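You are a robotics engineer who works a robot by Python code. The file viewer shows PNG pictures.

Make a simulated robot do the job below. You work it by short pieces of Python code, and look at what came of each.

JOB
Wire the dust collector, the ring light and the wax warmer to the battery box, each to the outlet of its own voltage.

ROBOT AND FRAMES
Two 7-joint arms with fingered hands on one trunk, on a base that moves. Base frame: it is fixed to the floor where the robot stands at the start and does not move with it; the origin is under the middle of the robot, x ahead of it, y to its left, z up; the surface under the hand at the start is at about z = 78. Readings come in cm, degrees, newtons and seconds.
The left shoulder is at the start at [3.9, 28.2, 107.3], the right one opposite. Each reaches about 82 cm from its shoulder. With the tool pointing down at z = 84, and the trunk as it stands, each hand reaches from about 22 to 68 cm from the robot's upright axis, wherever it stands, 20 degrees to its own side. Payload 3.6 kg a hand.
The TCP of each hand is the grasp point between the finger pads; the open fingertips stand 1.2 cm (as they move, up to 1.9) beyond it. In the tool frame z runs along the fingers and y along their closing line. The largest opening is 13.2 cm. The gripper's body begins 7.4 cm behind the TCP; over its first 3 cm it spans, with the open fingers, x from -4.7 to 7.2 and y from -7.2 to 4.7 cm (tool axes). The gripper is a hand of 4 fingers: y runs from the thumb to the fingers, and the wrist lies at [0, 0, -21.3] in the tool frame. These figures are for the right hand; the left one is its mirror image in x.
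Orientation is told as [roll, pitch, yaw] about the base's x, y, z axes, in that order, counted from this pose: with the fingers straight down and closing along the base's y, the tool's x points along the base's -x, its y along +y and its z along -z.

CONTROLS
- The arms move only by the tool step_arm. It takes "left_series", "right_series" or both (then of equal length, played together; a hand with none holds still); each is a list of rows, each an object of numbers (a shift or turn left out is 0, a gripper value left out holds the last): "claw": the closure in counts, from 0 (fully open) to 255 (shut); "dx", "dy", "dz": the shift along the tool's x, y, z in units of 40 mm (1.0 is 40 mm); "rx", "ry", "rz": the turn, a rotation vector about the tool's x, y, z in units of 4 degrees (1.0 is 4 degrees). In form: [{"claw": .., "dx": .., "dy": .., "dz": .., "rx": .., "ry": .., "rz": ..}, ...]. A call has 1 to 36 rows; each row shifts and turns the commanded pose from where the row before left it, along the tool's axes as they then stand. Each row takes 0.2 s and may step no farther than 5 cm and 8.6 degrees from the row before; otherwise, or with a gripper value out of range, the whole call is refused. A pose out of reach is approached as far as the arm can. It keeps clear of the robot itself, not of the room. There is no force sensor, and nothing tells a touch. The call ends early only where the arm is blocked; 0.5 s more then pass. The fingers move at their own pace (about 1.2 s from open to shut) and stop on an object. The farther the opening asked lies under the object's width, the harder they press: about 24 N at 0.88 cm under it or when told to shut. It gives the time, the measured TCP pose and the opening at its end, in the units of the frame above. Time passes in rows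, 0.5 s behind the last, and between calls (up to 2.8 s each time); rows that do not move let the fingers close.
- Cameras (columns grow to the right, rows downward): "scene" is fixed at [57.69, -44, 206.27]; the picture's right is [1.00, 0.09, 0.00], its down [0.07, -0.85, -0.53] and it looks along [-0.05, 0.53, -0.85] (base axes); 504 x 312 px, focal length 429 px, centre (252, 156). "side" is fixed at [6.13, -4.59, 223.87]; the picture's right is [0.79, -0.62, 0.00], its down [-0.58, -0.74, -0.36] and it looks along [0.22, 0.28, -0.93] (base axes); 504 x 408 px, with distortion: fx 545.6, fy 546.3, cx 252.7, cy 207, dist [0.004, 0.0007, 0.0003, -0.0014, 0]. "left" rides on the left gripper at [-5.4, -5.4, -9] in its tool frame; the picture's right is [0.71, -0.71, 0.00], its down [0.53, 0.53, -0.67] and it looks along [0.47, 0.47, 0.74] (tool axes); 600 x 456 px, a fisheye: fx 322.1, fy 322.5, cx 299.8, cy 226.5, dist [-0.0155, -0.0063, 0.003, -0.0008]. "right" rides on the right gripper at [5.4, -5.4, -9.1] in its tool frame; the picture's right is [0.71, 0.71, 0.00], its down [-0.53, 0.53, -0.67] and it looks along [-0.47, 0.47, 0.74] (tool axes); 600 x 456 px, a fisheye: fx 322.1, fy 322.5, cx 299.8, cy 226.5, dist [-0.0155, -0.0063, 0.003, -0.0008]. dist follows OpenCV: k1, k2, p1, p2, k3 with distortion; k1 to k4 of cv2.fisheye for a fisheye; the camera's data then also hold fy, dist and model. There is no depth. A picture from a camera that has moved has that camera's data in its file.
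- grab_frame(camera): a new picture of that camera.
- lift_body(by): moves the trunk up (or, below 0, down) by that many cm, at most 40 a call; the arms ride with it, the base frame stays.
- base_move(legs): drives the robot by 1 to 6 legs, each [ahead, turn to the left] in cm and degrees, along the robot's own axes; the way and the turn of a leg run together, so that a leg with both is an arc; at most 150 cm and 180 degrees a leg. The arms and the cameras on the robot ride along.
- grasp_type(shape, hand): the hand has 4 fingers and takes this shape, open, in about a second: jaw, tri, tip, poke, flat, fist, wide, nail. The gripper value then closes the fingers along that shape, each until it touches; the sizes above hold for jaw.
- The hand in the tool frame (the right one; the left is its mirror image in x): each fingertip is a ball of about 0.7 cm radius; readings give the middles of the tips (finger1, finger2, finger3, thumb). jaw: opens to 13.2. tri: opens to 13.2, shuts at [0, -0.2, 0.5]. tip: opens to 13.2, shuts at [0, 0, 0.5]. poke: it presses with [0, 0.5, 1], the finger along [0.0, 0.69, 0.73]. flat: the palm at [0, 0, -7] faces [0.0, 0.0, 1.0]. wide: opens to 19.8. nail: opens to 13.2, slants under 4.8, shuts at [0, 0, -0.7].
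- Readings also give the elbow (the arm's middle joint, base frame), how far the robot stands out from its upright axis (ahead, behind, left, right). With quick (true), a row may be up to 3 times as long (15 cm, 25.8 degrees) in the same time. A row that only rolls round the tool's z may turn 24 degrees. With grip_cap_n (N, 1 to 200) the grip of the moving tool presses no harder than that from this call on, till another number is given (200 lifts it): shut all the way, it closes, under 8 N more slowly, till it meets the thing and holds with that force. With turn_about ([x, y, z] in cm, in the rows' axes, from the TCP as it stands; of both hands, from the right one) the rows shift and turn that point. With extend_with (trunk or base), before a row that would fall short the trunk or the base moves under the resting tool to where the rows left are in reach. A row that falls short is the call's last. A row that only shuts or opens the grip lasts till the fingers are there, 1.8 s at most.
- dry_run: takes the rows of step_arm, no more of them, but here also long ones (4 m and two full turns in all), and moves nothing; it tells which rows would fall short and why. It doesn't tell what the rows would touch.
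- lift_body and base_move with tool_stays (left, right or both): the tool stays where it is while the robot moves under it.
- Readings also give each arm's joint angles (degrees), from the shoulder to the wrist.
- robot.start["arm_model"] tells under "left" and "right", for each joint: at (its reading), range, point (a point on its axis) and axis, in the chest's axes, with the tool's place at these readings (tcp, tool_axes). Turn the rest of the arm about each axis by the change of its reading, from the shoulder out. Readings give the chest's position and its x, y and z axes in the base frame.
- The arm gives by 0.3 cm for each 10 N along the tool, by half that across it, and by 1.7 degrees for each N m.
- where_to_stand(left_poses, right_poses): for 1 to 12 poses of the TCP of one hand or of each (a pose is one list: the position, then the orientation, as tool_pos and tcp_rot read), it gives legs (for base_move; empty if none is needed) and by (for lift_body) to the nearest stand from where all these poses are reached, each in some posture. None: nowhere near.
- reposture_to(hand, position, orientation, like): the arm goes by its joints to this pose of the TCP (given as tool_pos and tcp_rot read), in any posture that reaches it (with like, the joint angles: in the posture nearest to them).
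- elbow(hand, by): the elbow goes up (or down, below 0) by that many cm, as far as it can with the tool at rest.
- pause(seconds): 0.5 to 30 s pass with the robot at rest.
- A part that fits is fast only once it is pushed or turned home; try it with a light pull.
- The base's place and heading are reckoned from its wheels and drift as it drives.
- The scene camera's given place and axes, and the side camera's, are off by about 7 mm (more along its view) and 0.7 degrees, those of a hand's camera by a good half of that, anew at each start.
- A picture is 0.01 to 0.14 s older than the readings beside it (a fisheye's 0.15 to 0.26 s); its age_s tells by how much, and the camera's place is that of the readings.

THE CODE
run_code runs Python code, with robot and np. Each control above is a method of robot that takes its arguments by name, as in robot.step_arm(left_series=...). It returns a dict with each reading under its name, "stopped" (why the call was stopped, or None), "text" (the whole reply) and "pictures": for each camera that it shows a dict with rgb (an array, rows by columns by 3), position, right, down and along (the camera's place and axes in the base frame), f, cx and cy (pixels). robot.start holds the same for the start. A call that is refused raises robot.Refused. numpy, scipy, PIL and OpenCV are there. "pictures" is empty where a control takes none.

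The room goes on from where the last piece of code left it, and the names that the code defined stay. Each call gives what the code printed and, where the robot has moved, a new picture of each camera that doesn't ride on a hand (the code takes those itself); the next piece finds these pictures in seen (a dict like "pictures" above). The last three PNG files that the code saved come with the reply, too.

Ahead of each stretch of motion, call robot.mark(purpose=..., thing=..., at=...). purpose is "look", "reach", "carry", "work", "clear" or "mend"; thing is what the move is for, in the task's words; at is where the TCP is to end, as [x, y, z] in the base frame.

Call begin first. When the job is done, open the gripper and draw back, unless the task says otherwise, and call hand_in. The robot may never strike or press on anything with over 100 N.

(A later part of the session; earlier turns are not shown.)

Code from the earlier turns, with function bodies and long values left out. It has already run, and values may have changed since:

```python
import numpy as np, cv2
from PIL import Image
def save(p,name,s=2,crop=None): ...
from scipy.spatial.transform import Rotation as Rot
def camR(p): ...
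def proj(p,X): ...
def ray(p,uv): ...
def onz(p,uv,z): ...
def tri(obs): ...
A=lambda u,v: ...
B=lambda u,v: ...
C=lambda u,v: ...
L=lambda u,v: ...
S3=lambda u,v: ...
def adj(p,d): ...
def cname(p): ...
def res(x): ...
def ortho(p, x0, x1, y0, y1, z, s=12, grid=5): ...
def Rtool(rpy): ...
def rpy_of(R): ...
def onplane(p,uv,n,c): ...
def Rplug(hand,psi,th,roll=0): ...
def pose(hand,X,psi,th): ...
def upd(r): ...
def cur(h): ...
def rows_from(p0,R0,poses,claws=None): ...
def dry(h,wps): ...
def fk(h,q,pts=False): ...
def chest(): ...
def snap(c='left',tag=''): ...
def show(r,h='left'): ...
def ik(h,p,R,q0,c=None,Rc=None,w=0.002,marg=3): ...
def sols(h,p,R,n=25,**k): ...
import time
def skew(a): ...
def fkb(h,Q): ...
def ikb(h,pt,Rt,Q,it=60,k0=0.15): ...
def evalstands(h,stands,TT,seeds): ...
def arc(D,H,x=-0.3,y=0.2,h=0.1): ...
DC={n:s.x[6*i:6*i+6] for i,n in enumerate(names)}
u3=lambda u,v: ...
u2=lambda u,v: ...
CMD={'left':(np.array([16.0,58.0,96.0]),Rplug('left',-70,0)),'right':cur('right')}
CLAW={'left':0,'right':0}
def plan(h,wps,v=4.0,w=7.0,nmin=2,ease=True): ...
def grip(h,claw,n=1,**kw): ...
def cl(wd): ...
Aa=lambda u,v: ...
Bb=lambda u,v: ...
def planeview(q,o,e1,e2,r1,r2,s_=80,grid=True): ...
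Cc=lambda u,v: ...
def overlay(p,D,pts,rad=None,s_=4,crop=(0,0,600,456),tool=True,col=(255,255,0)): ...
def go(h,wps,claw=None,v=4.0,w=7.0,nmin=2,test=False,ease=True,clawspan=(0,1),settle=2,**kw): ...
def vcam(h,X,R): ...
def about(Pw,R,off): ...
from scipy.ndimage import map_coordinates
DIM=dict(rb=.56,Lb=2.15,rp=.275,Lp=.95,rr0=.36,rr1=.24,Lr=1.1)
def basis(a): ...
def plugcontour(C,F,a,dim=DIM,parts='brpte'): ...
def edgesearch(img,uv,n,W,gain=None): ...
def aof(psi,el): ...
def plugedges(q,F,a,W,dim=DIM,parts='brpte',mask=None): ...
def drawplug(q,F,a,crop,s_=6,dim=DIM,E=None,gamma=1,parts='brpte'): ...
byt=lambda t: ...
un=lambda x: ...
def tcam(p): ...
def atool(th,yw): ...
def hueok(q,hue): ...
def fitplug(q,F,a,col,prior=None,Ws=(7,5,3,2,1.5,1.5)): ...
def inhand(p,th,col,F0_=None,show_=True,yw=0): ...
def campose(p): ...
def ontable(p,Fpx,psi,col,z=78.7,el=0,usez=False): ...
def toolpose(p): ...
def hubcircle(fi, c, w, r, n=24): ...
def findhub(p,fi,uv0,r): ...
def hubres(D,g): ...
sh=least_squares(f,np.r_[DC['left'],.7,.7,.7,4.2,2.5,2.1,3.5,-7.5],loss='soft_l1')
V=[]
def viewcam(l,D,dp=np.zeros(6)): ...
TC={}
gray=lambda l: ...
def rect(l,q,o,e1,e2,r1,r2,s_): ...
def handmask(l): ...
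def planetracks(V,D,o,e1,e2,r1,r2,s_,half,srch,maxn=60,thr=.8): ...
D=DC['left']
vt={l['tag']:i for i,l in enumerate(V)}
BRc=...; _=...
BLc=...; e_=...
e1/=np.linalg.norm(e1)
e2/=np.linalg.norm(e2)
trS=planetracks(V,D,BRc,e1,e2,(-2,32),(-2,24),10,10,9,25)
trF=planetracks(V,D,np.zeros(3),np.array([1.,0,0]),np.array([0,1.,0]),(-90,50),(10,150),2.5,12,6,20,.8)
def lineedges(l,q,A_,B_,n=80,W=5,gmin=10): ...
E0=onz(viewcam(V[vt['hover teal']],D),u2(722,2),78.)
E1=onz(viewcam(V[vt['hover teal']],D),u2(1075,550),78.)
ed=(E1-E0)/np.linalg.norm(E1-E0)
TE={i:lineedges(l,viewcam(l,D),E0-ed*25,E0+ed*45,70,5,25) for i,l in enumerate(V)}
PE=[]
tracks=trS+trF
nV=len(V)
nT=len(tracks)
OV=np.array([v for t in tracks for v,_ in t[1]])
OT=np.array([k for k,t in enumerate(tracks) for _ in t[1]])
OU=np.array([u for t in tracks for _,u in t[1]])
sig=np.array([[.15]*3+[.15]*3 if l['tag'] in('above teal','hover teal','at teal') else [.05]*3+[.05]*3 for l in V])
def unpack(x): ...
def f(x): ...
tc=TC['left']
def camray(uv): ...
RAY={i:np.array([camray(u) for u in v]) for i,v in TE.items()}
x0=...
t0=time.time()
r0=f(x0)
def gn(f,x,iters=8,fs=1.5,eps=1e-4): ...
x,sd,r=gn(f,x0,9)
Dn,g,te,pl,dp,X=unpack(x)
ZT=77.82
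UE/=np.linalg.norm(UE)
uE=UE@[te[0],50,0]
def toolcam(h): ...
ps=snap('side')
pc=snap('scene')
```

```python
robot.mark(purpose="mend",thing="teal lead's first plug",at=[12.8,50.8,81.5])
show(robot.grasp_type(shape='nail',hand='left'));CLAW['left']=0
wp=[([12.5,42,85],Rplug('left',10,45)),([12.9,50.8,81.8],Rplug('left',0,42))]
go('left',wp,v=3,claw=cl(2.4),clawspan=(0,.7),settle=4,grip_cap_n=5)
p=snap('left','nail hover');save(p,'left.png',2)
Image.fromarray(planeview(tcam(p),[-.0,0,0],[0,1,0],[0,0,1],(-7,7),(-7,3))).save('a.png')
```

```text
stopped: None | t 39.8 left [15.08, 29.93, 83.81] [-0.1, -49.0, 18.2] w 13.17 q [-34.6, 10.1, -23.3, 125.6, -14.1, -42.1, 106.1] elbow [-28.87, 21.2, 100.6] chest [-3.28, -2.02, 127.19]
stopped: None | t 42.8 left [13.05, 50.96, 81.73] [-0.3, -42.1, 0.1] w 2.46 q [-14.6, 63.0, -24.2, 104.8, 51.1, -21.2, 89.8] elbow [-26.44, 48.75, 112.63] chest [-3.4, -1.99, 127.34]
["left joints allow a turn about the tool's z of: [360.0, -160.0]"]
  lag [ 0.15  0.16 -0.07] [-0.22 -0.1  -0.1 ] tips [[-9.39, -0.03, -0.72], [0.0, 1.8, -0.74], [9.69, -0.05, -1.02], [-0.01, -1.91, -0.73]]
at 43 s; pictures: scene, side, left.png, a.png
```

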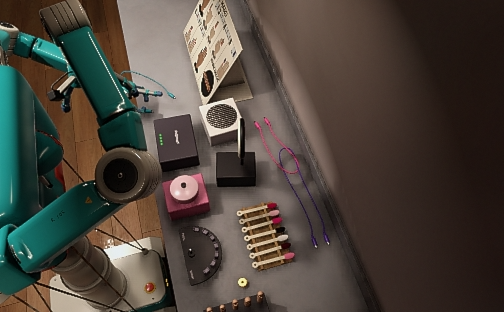

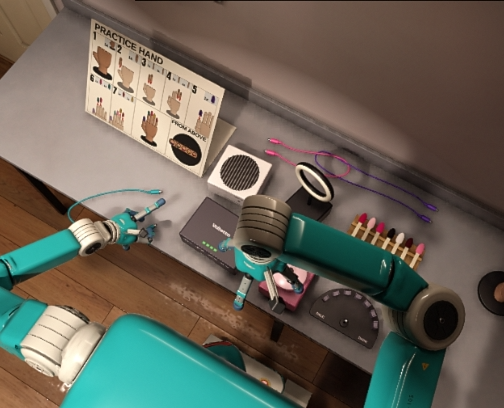

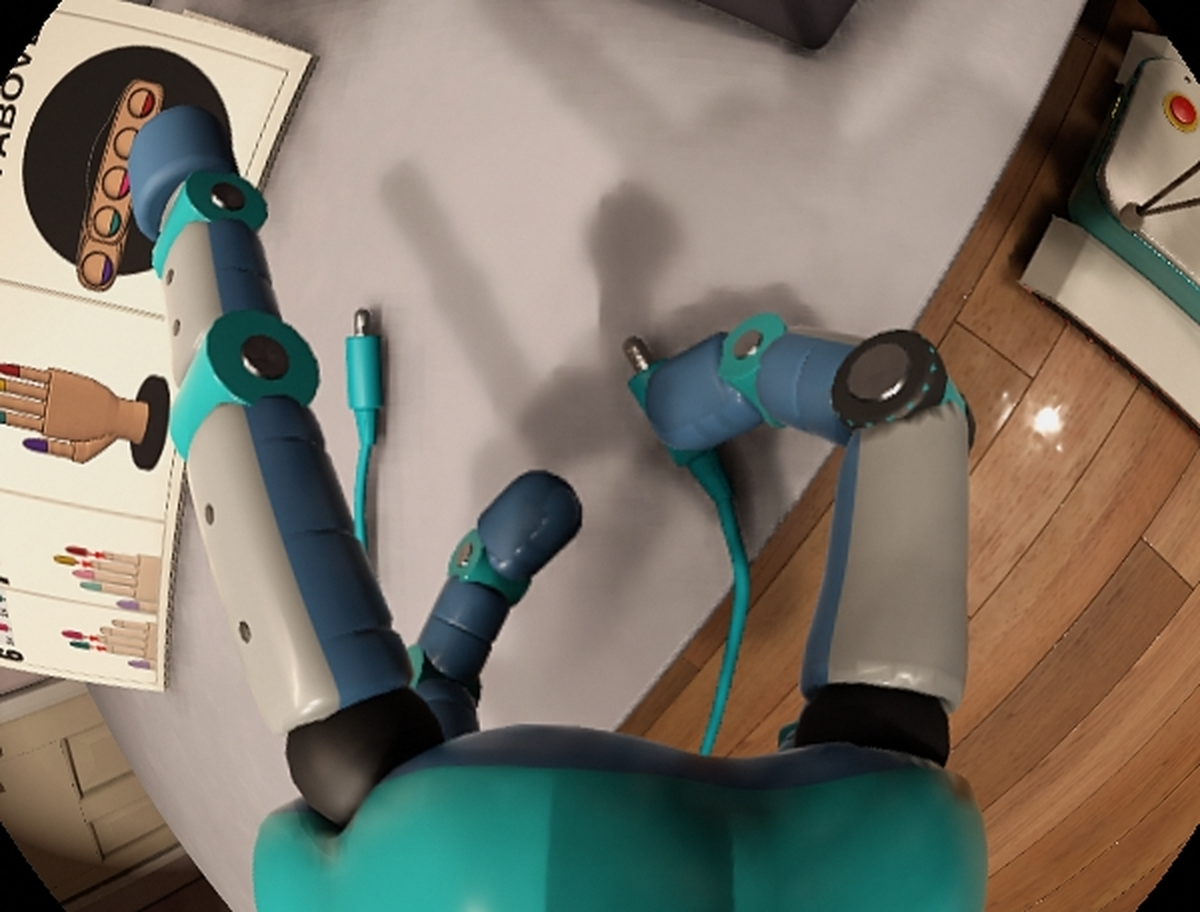

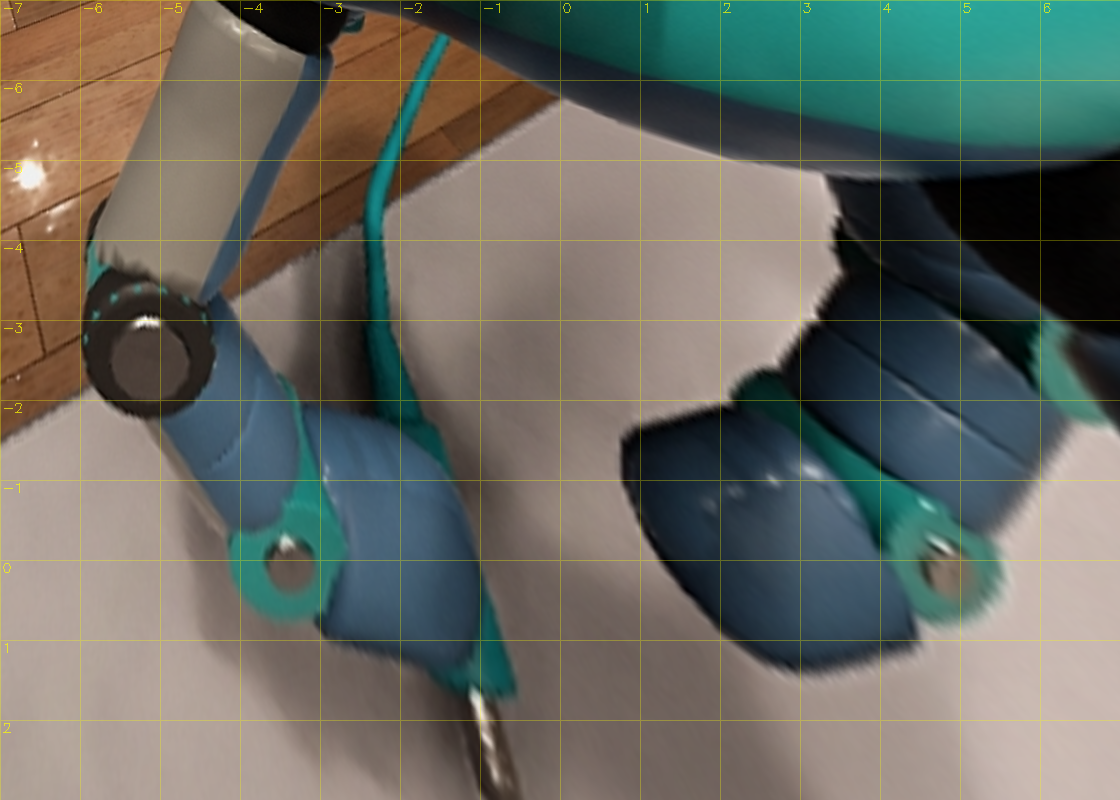

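```python
print(toolpose(p)[0]-CMD['left'][0])
Rg=Rplug('left',0,42)
go('left',[([12.8,50.66,78.9],Rg),([12.8,50.66,78.4],Rg)],v=.9,nmin=4)
p=snap('left','nail low');print(toolpose(p)[0],CMD['left'][0])
F,a,im=inhand(p,38,'teal',F0_=[-1.1,0,.9]);Image.fromarray(im).save('a.png');save(p,'left.png',6,(220,120,420,310))
```

```text
[ 0.13  0.09 -0.01]
stopped: None | t 44.3 left [12.84, 50.64, 78.37] [-0.3, -42.1, 0.1] w 2.46 q [-11.7, 60.4, -29.5, 98.6, 51.0, -16.8, 87.8] elbow [-25.16, 48.21, 110.69] chest [-3.44, -1.91, 127.29]
["left joints allow a turn about the tool's z of: [360.0, -160.0]"]
  lag [ 0.04 -0.02 -0.03] [-0.22 -0.1  -0.1 ] tips [[-9.31, -0.03, -0.7], [0.0, 1.8, -0.74], [9.69, -0.05, -1.02], [-0.01, -1.91, -0.73]]
[12.84 50.67 78.35] [12.8  50.66 78.4 ]
nail low F [-1.29  0.08  1.2 ] pitch 39.0 yaw -3.8 front ahead of pinch 2.21 offset [0.43 0.28 0.56] depth out 0.70 sd [0.01 0.02 0.03] [0.1  0.55]
at 44 s; pictures: scene, side, a.png, left.png
```

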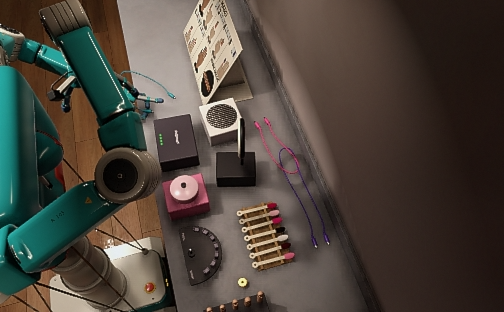

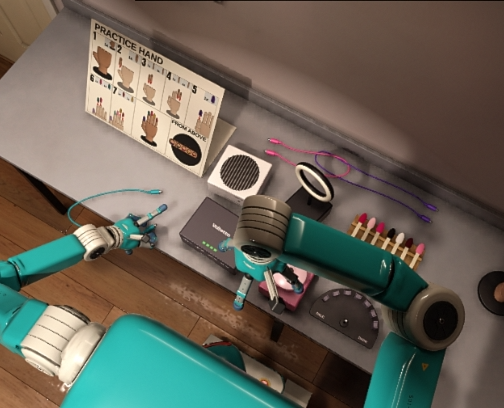

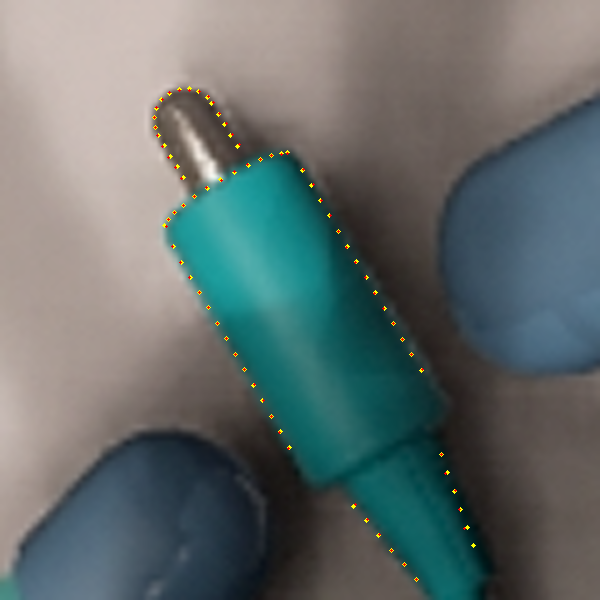

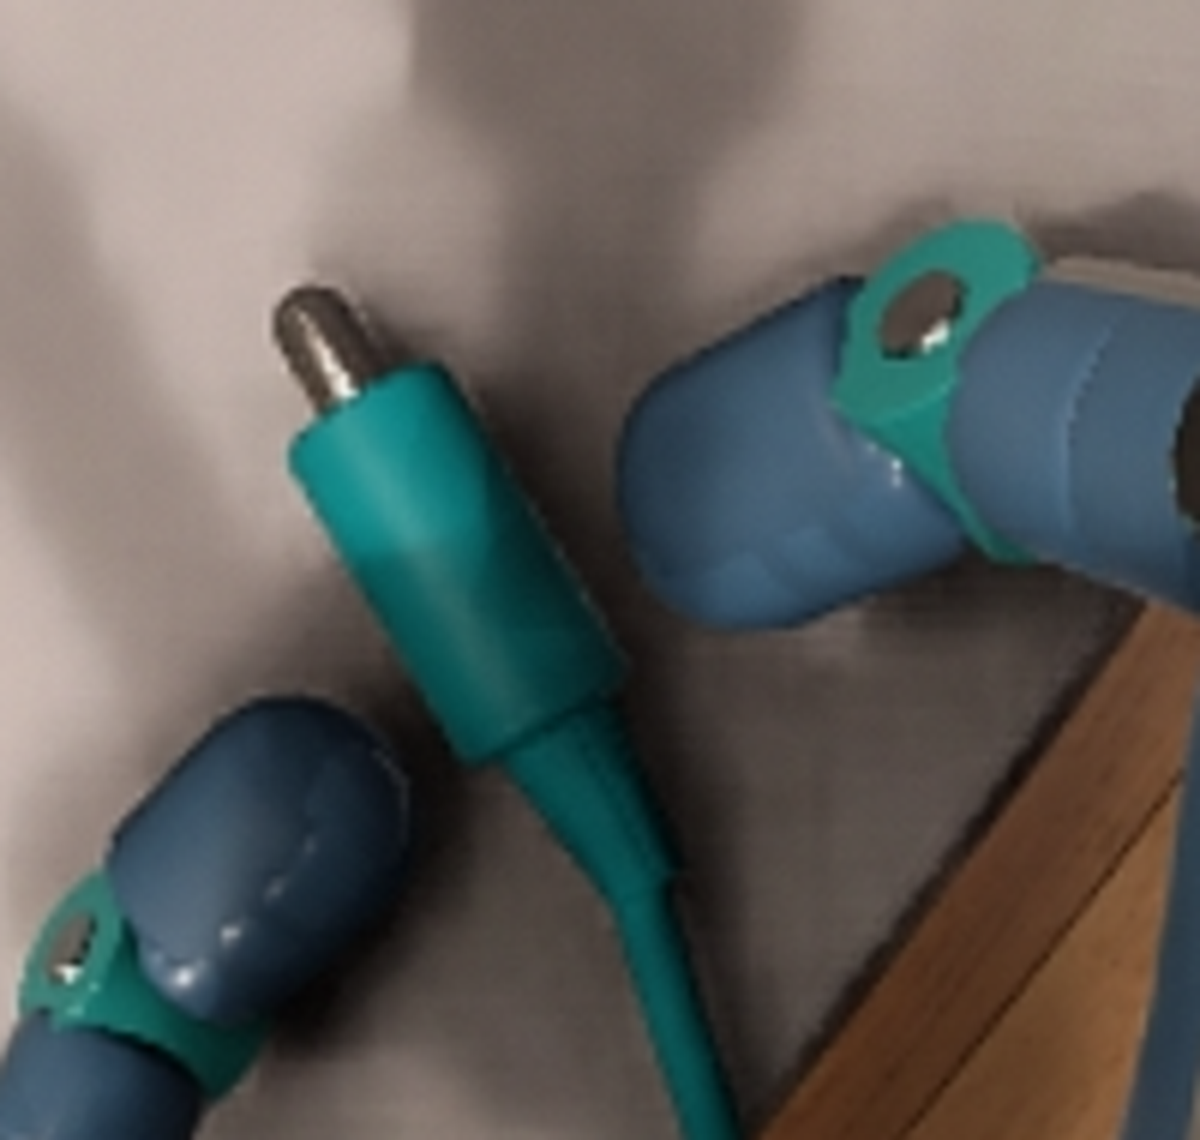

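```python
go('left',[([13.3,50.72,78.35],Rg),([13.3,50.72,77.95],Rg)],v=.4,nmin=2)
p=snap('left','nail low2');print(toolpose(p)[0],CMD['left'][0])
F,a,im=inhand(p,39,'teal',F0_=[-1.15,0,.6]);Image.fromarray(im).save('a.png');save(p,'left.png',6,(220,120,420,310))
```

```text
stopped: None | t 45.6 left [13.34, 50.81, 78.13] [-0.1, -42.3, 0.1] w 2.51 q [-10.7, 60.1, -30.1, 97.6, 51.5, -16.6, 87.4] elbow [-24.75, 48.18, 110.47] chest [-3.37, -1.99, 127.33]
["left joints allow a turn about the tool's z of: [360.0, -160.0]"]
  lag [0.04 0.09 0.18] [-0.07 -0.3   0.03] tips [[-9.31, -0.03, -0.7], [0.0, 1.8, -0.74], [9.69, -0.05, -1.02], [0.03, -1.77, -0.72]]
[13.24 50.78 78.17] [13.3  50.72 77.95]
nail low2 F [-1.   -0.1   0.76] pitch 38.6 yaw -4.1 front ahead of pinch 1.73 offset [0.33 0.01 0.42] depth out 0.53 sd [0.01 0.02 0.03] [0.1  0.54]
at 46 s; pictures: scene, side, a.png, left.png
```

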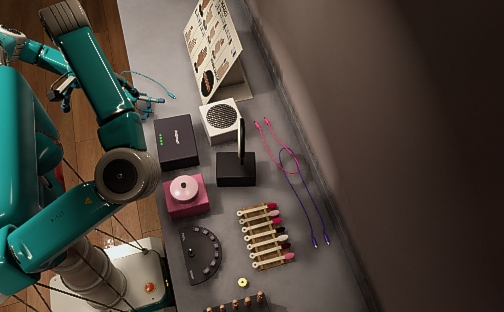

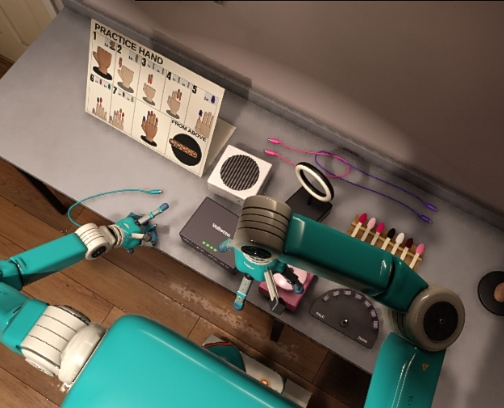

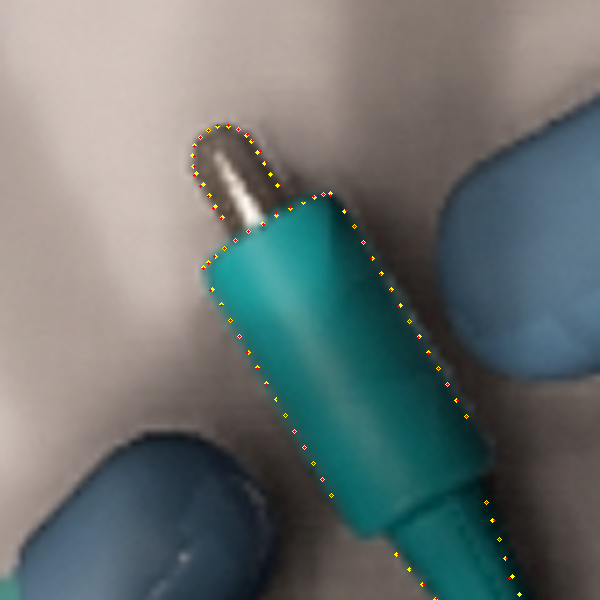

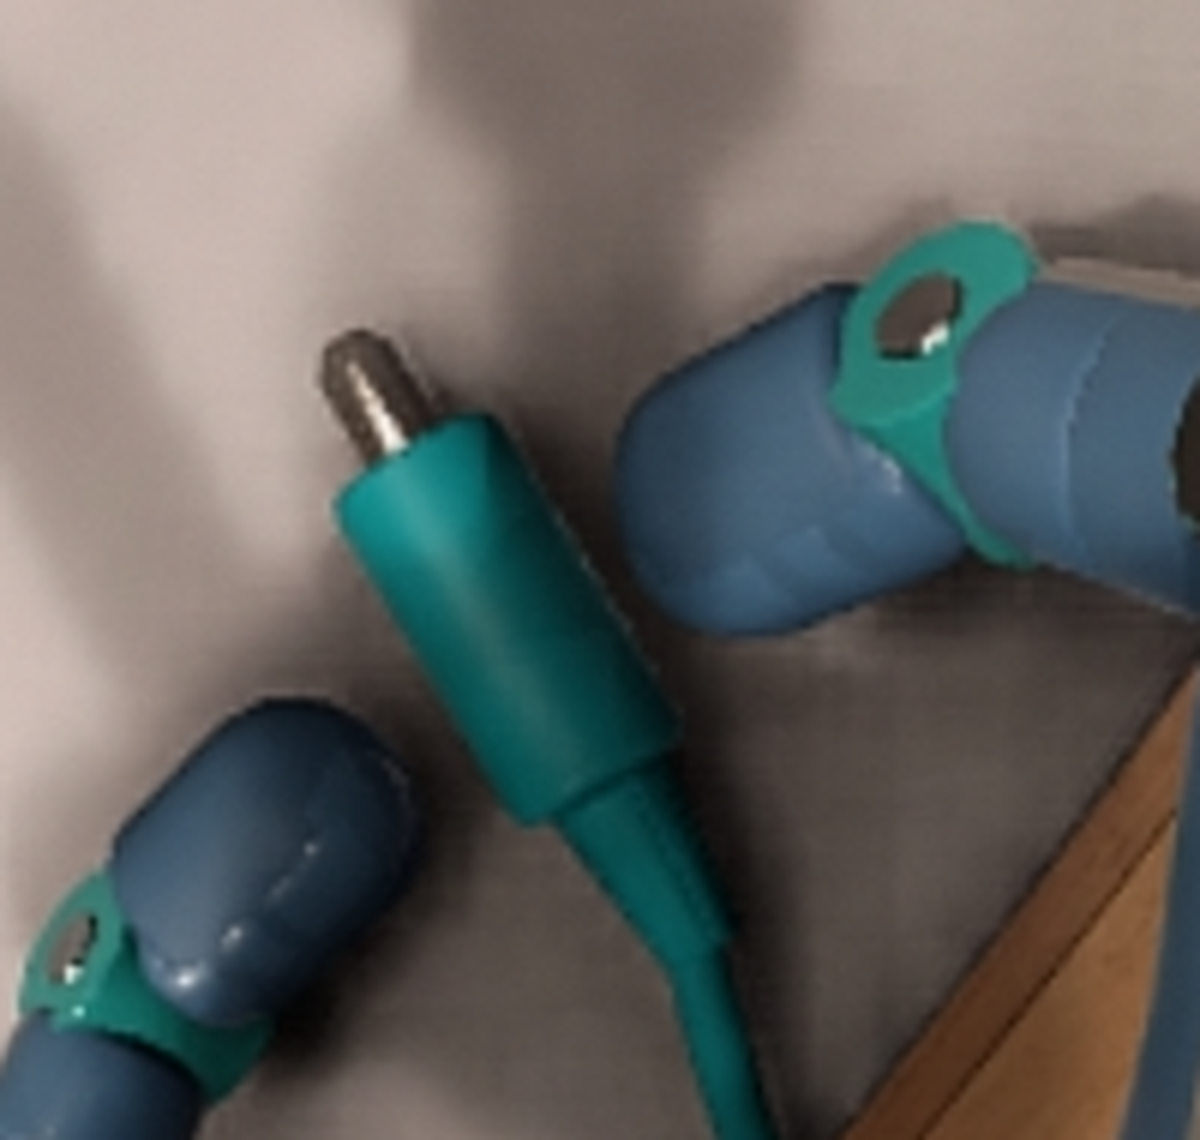

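```python
go('left',[([13.3,50.68,78.1],Rg)],v=.4,nmin=1,settle=0)
grip('left',255,n=4,grip_cap_n=5)
p=snap('left','nail closed');F,a,im0=inhand(p,39,'teal',F0_=[-1.0,-.1,.7])
robot.mark(purpose="carry",thing="teal lead's first plug to the battery box",at=[13.3,50.6,80])
go('left',[([13.3,50.68,80],Rg)],v=.7,settle=4)
p=snap('left','nail lifted');F,a,im=inhand(p,39,'teal',F0_=F);Image.fromarray(np.hstack([im0,im])).save('a.png');save(p,'left.png',2)
```

```text
stopped: None | t 46.2 left [13.31, 50.78, 78.16] [0.0, -42.2, 0.1] w 2.41 q [-10.9, 60.0, -29.8, 97.9, 51.1, -17.0, 87.6] elbow [-24.5, 48.33, 110.46] chest [-3.36, -1.97, 127.33]
["left joints allow a turn about the tool's z of: [360.0, -160.0]"]
  lag [0.01 0.1  0.06] [ 0.  -0.2  0.1] tips [[-9.31, -0.03, -0.7], [0.0, 1.8, -0.74], [9.69, -0.05, -1.02], [0.03, -1.77, -0.72]]
stopped: None | t 47.5 left [13.34, 50.76, 78.09] [0.0, -42.2, 0.0] w 1.08 q [-10.8, 59.9, -29.9, 97.8, 51.1, -16.9, 87.5] elbow [-24.79, 48.23, 110.47] chest [-3.35, -1.96, 127.32]
["left joints allow a turn about the tool's z of: [360.0, -160.0]"]
[[-8.99, 0.05, -0.39], [-0.01, 1.1, -0.85], [9.11, 0.07, -0.57], [-0.06, -1.15, -0.79]]
nail closed F [-1.02 -0.01  0.54] pitch 41.8 yaw -2.0 front ahead of pinch 1.64 offset [0.24 0.08 0.27] depth out 0.36 sd [0.01 0.02 0.03] [0.09 0.57]
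stopped: None | t 49.3 left [13.29, 50.72, 80.0] [-0.2, -42.1, 0.0] w 0.99 q [-12.7, 61.3, -27.0, 101.5, 50.4, -19.4, 89.3] elbow [-25.67, 48.3, 111.28] chest [-3.38, -1.87, 127.26]
["left joints allow a turn about the tool's z of: [360.0, -160.0]"]
  lag [-0.01  0.04  0.  ] [-0.15 -0.1  -0.13] tips [[-8.6, 0.06, -0.25], [0.01, 1.14, -0.57], [8.43, -0.05, -0.09], [-0.02, -1.07, -0.77]]
nail lifted F [-1.06  0.    0.54] pitch 39.7 yaw -1.8 front ahead of pinch 1.59 offset [0.16 0.02 0.19] depth out 0.25 sd [0.02 0.02 0.03] [0.09 0.56]
at 49 s; pictures: scene, side, a.png, left.png
```

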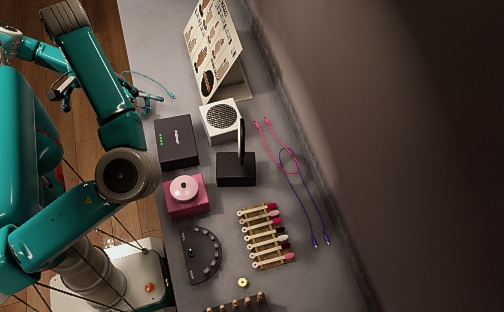

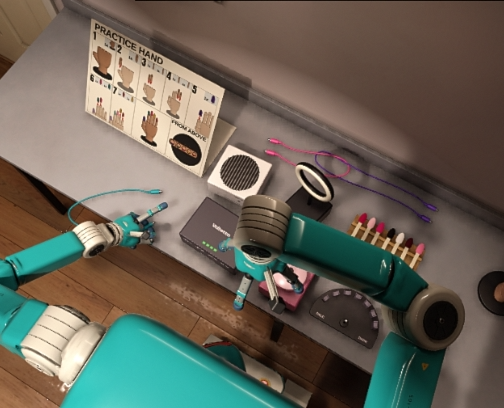

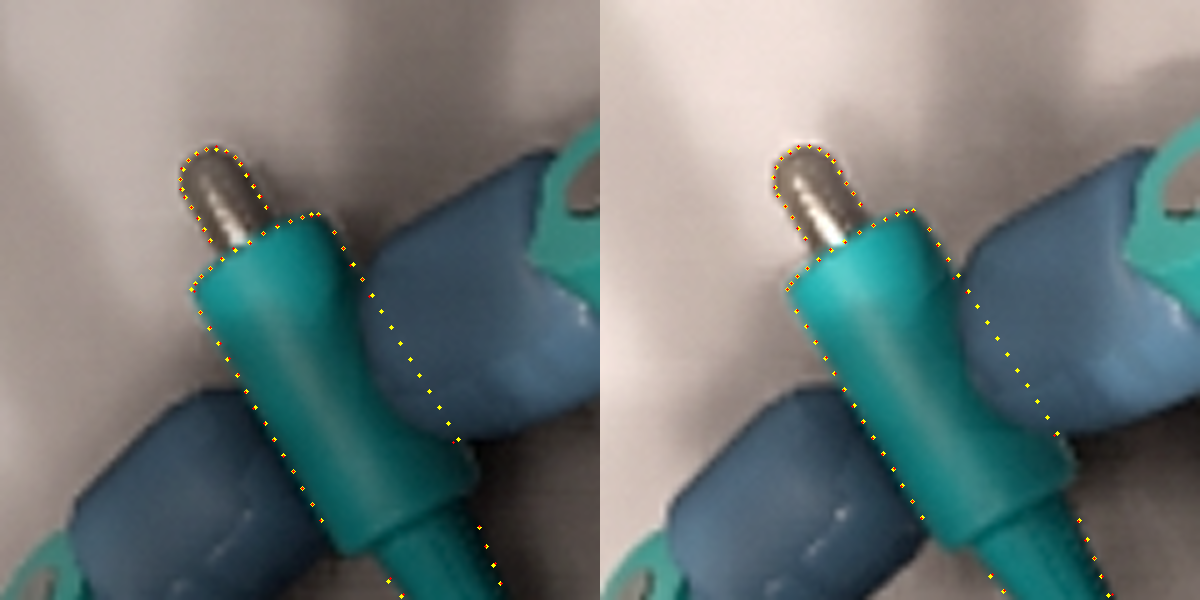

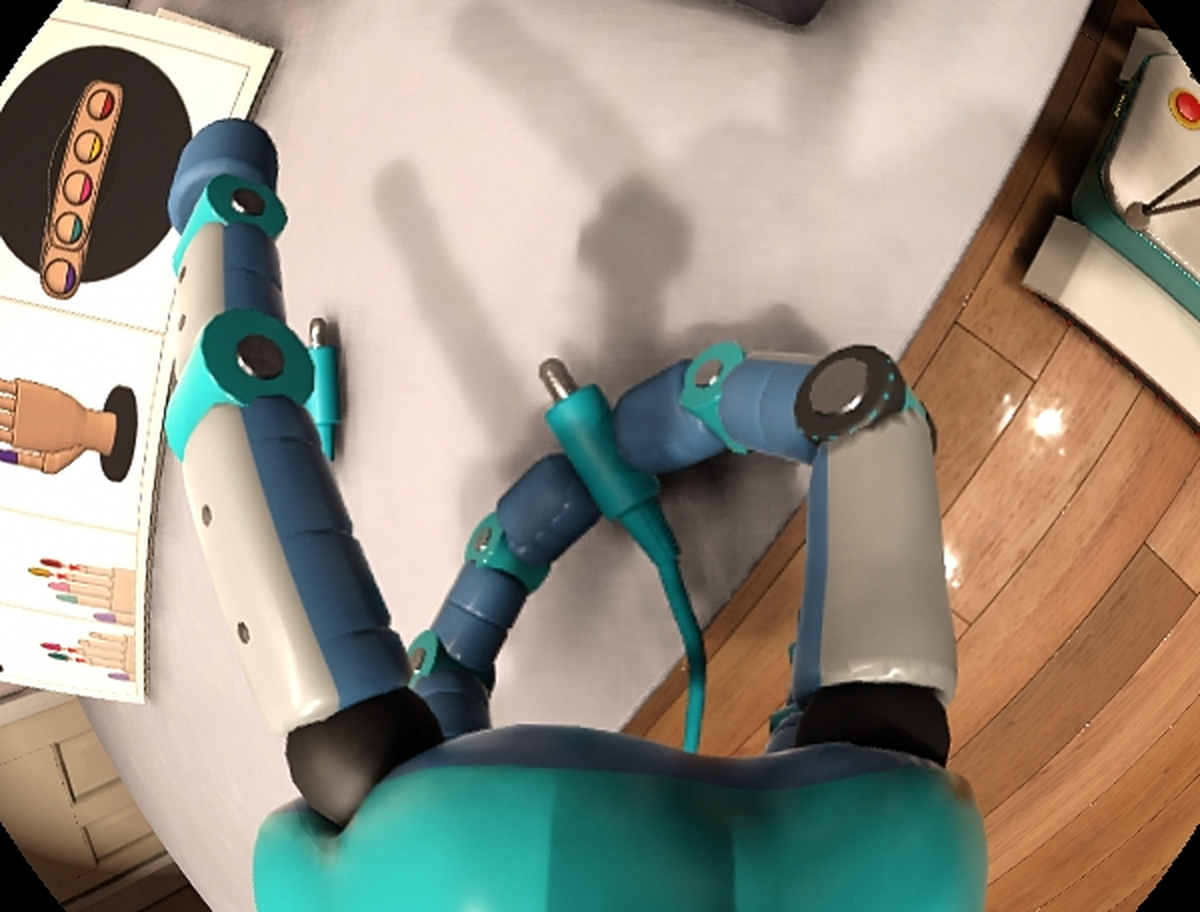

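```python
pb=byt('bat view');qb=viewcam(pb,DC['left'],dp[vt['bat view']])
def enh(im,g=.5,lo=0,hi=160): return (255*np.clip((im.astype(float)-lo)/(hi-lo),0,1)**g).astype(np.uint8)
save(enh(pb['rgb']),'a.png',5,(160,0,400,240))
for nm,uv in [('FR bot',(768,106)),('FL bot',(404,443))]: print(nm,onz(qb,u2(*uv),ZT))
nb=aof(18,0)
for uv in [(649,130),(539,233),(447,327),(377,405)]: print(onplane(qb,u2(*uv),nb,nb@[23.7,25.6,0]))
```

```text
FR bot [23.96 25.71 77.82]
FL bot [18.26 42.71 77.82]
[22.81 28.33 81.05]
[21.55 32.23 81.03]
[20.27 36.17 81.03]
[19.   40.07 81.01]
at 49 s; pictures: a.png
```

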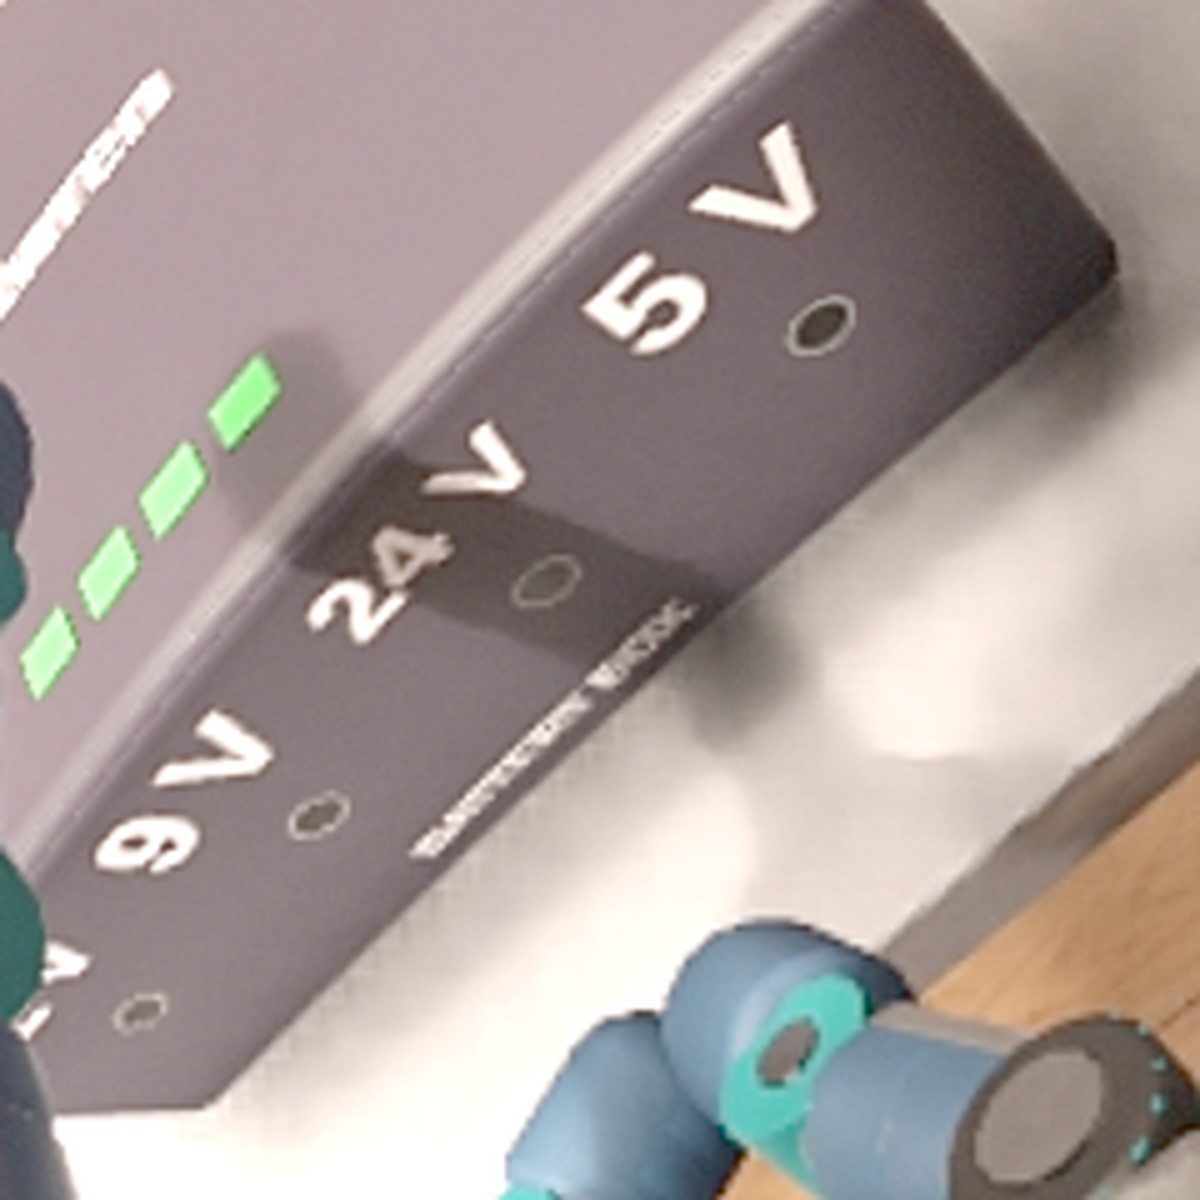

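```python
def frame(a,y):
    a=a/np.linalg.norm(a);y=y-a*(a@y);y/=np.linalg.norm(y);return np.stack([a,y,np.cross(a,y)],1)
def toolfor(Ft,at,Fw,aw,roll=0):
    yw=np.cross([0,0,1],aw);yw=Rot.from_rotvec(np.array(aw)*np.radians(roll)).apply(yw)
    R=frame(np.array(aw,float),yw)@frame(at,np.array([0,1.,0])).T
    return np.array(Fw)-R@Ft,R
Ft,at=F,a
S12=np.array([19.0,40.07,81.02]);nb=aof(18,0)
X1,R1=toolfor(Ft,at,S12-nb*(DIM['Lp']+2.0),nb);print(X1,rpy_of(R1))
robot.mark(purpose="carry",thing="teal lead's first plug to the 12 V outlet",at=list(X1+nb*3))
go('left',[([12.8,47,81.6],Rplug('left',8,41)),(X1,R1)],v=1.8,settle=3)
p=snap('left','pre12');save(p,'left.png',2)
F,a,im=inhand(p,40,'teal',F0_=Ft);Image.fromarray(im).save('a.png')
```

```text
[15.09 38.76 80.75] [ -0.   -39.72  19.84]
stopped: None | t 51.8 left [15.05, 38.85, 80.63] [0.1, -39.9, 19.9] w 0.99 q [-23.2, 24.3, -16.9, 119.7, 2.5, -51.8, 111.2] elbow [-26.71, 31.45, 100.06] chest [-3.37, -1.88, 127.22]
["left joints allow a turn about the tool's z of: [360.0, -80.0]"]
  lag [-0.04  0.09 -0.12] [ 0.13 -0.14  0.12] tips [[-8.6, 0.06, -0.25], [0.01, 1.14, -0.57], [8.43, -0.05, -0.09], [-0.02, -1.07, -0.77]]
pre12 F [-1.09  0.02  0.53] pitch 36.2 yaw -2.5 front ahead of pinch 1.59 offset [0.19 0.05 0.27] depth out 0.33 sd [0.02 0.02 0.03] [0.09 0.57]
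at 52 s; pictures: scene, side, left.png, a.png
```

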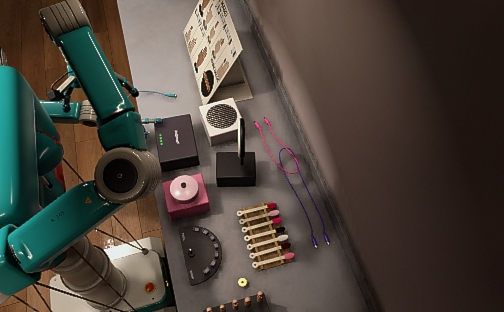

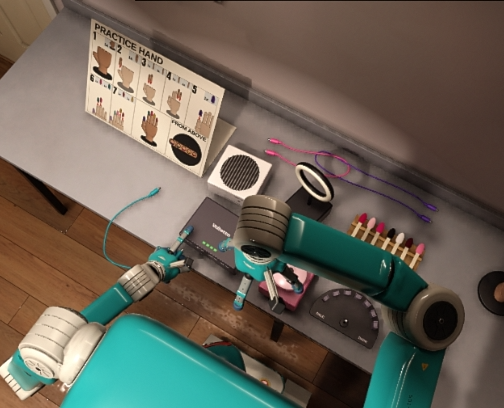

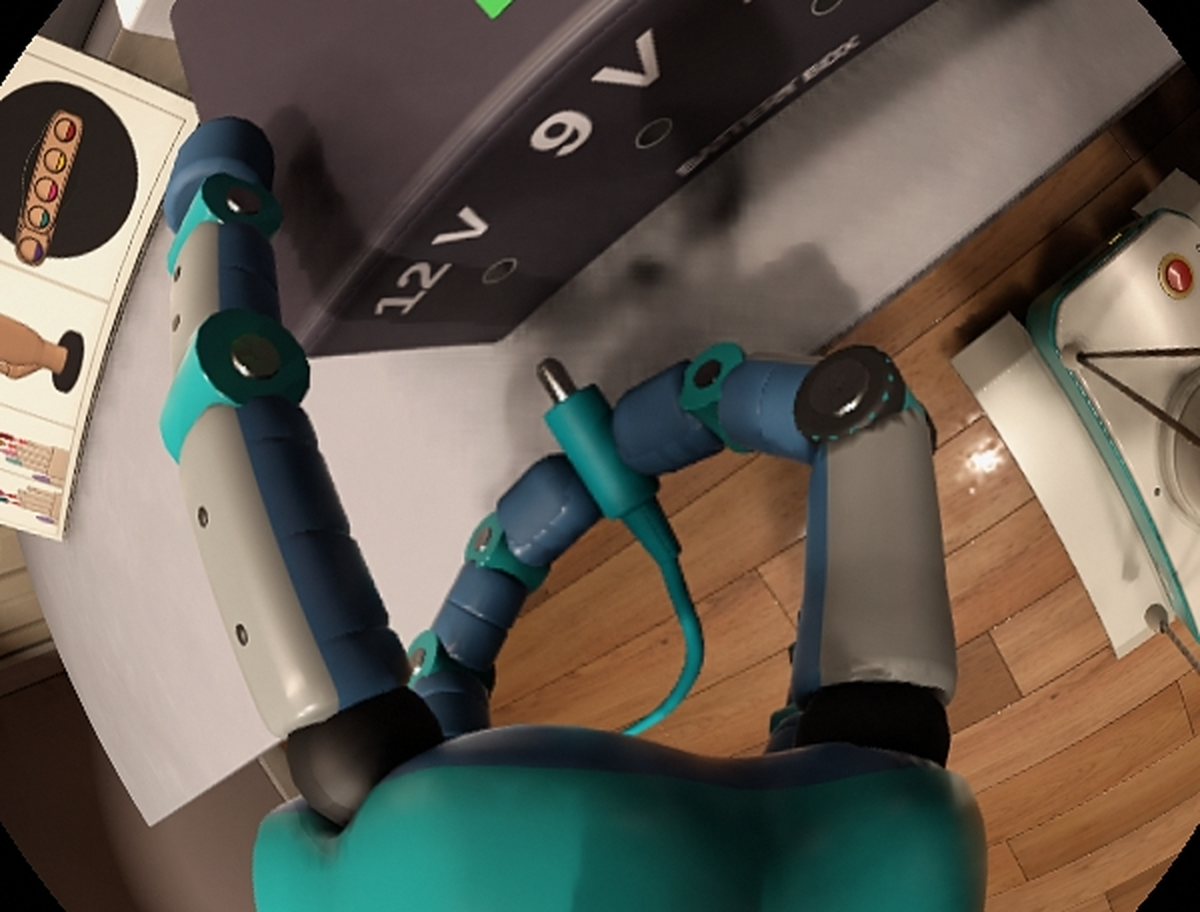

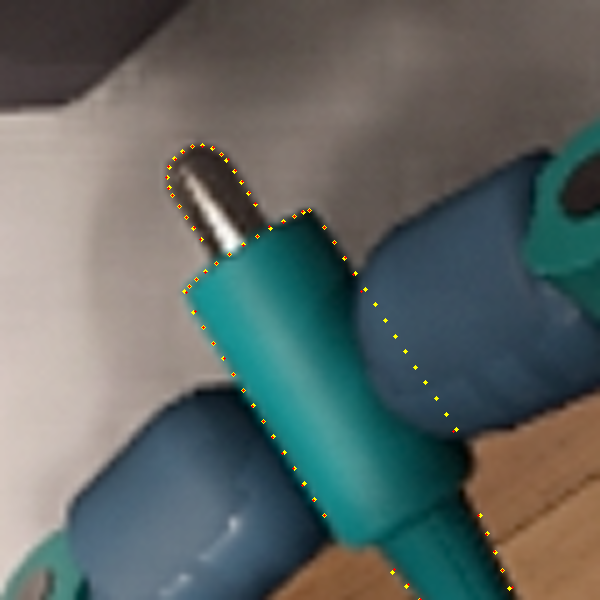

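```python
def findring(q,S,n,rng_=.5,r0=.36,dark=False,show_=None):
    l=np.cross([0,0,1],n);s_=50
    im=planeview(q,S,-l,np.array([0,0,-1.]),(-1.2,1.2),(-1.2,1.2),s_,grid=False);g=np.log(cv2.cvtColor(im,cv2.COLOR_RGB2GRAY).astype(np.float32)+8)
    t=np.linspace(0,2*np.pi,48,endpoint=False)
    def ringv(x,y,r): return map_coordinates(g,[(y+1.2+r*np.sin(t))*s_,(x+1.2+r*np.cos(t))*s_],order=1,mode='nearest')
    def sc(v):
        x,y,r=v
        d=(ringv(x,y,r+.05)-ringv(x,y,r-.05)) if dark else (ringv(x,y,r)-.5*(ringv(x,y,r-.1)+ringv(x,y,r+.1)))
        return -np.mean(np.tanh(d*2))
    best=min(((sc((x,y,r0)),x,y) for x in np.arange(-rng_,rng_+.01,.04) for y in np.arange(-rng_,rng_+.01,.04)))
    from scipy.optimize import minimize
    v=minimize(sc,[best[1],best[2],r0],method='Nelder-Mead',options=dict(xatol=1e-3,fatol=1e-5,initial_simplex=np.array([best[1],best[2],r0])+np.vstack([np.zeros(3),.03*np.eye(3)]))).x
    X=S-l*v[0]-np.array([0,0,v[1]]);out=cv2.resize(enh(im,.6,0,max(60,np.percentile(im,99))),None,fx=3,fy=3,interpolation=cv2.INTER_CUBIC)
    for tt in t[::3]: cv2.circle(out,(int((v[0]+1.2+v[2]*np.cos(tt))*s_*3+1),int((v[1]+1.2+v[2]*np.sin(tt))*s_*3+1)),1,(255,0,0),-1)
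    return proj(q,X)[0],v[2],out
def inhand(p,th,col,F0_=None,yw=0,syaw=.7,sy=.05):
    q=tcam(p);yc=(p['tips'][1,1]+p['tips'][3,1])/2;a=atool(th,yw);pc_=np.array([0,yc,-.3]);F=pc_+1.35*a if F0_ is None else np.array(F0_)
    def prior(F,a):
        c=F-a*((F-pc_)@a);return [(c[1]-yc)/sy*1.0,np.degrees(a[1])/syaw*1.0]*3
    F,a,E,sd=fitplug(q,F,a,col,prior)
    al=(F-pc_)@a;c=F-a*al-pc_;th_=np.degrees(np.arctan2(a[2],-a[0]));yw_=np.degrees(np.arcsin(a[1]))
    print(p['tag'],'F',F,'pitch %.1f yaw %.1f'%(th_,yw_),'ahead %.2f'%al,'offset',c,'depth %.2f'%(c@[np.sin(np.radians(th_)),0,np.cos(np.radians(th_))]))
    return F,a,drawplug(q,F,a,(235,150,355,270),5,DIM,E,gamma=.8)
for t in ['nail closed','nail lifted','pre12']: Ft,at,im=inhand(byt(t),40,'teal',F0_=[-1.06,0,.54])
lb=np.cross([0,0,1],nb);q=viewcam(p,DC['left']);ims=[];UVs={}
for k in range(4):
    S=S12-lb*4.11*k
    for nm,qq in(('b',qb),('p',q)):
        if nm=='p' and k>1: continue
        uv,r_,o=findring(qq,S,nb);UVs[nm,k]=uv;ims.append(o);print(nm,k,r_,onz(qq,uv,ZT+3.2))
for k in(0,1): print(tri([(qb,UVs['b',k]),(q,UVs['p',k])]))
Image.fromarray(np.vstack([np.hstack(ims[:3]),np.hstack(ims[3:])])).save('a.png')
tp,tR=p['pose'];print('plug F world',tp+tR@Ft,tR@at)
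```

```text
nail closed F [-1.03 -0.03  0.48] pitch 44.4 yaw -0.2 ahead 1.28 offset [-0.11 -0.   -0.12] depth -0.16
nail lifted F [-1.04  0.02  0.56] pitch 42.3 yaw -0.3 ahead 1.35 offset [-0.04 -0.   -0.04] depth -0.06
pre12 F [-1.07  0.02  0.53] pitch 39.7 yaw -0.5 ahead 1.35 offset [-0.03 -0.   -0.04] depth -0.05
b 0 0.3497091881006073 [19.01 40.1  81.02]
p 0 0.3624161168807465 [19.06 39.91 81.02]
b 1 0.3608672467686712 [20.27 36.16 81.02]
p 1 0.3689940110437368 [20.35 35.96 81.02]
b 2 0.35946078368457623 [21.56 32.24 81.02]
b 3 0.3568258732560449 [22.82 28.35 81.02]
(array([18.92, 39.68, 81.36]), [[-0.2, -0.5], [0.3, 0.9]])
(array([20.16, 35.86, 81.35]), [[-0.3, -0.7], [0.5, 1.1]])
plug F world [16.09 39.18 80.99] [0.94 0.33 0.  ]
at 52 s; pictures: a.png
```

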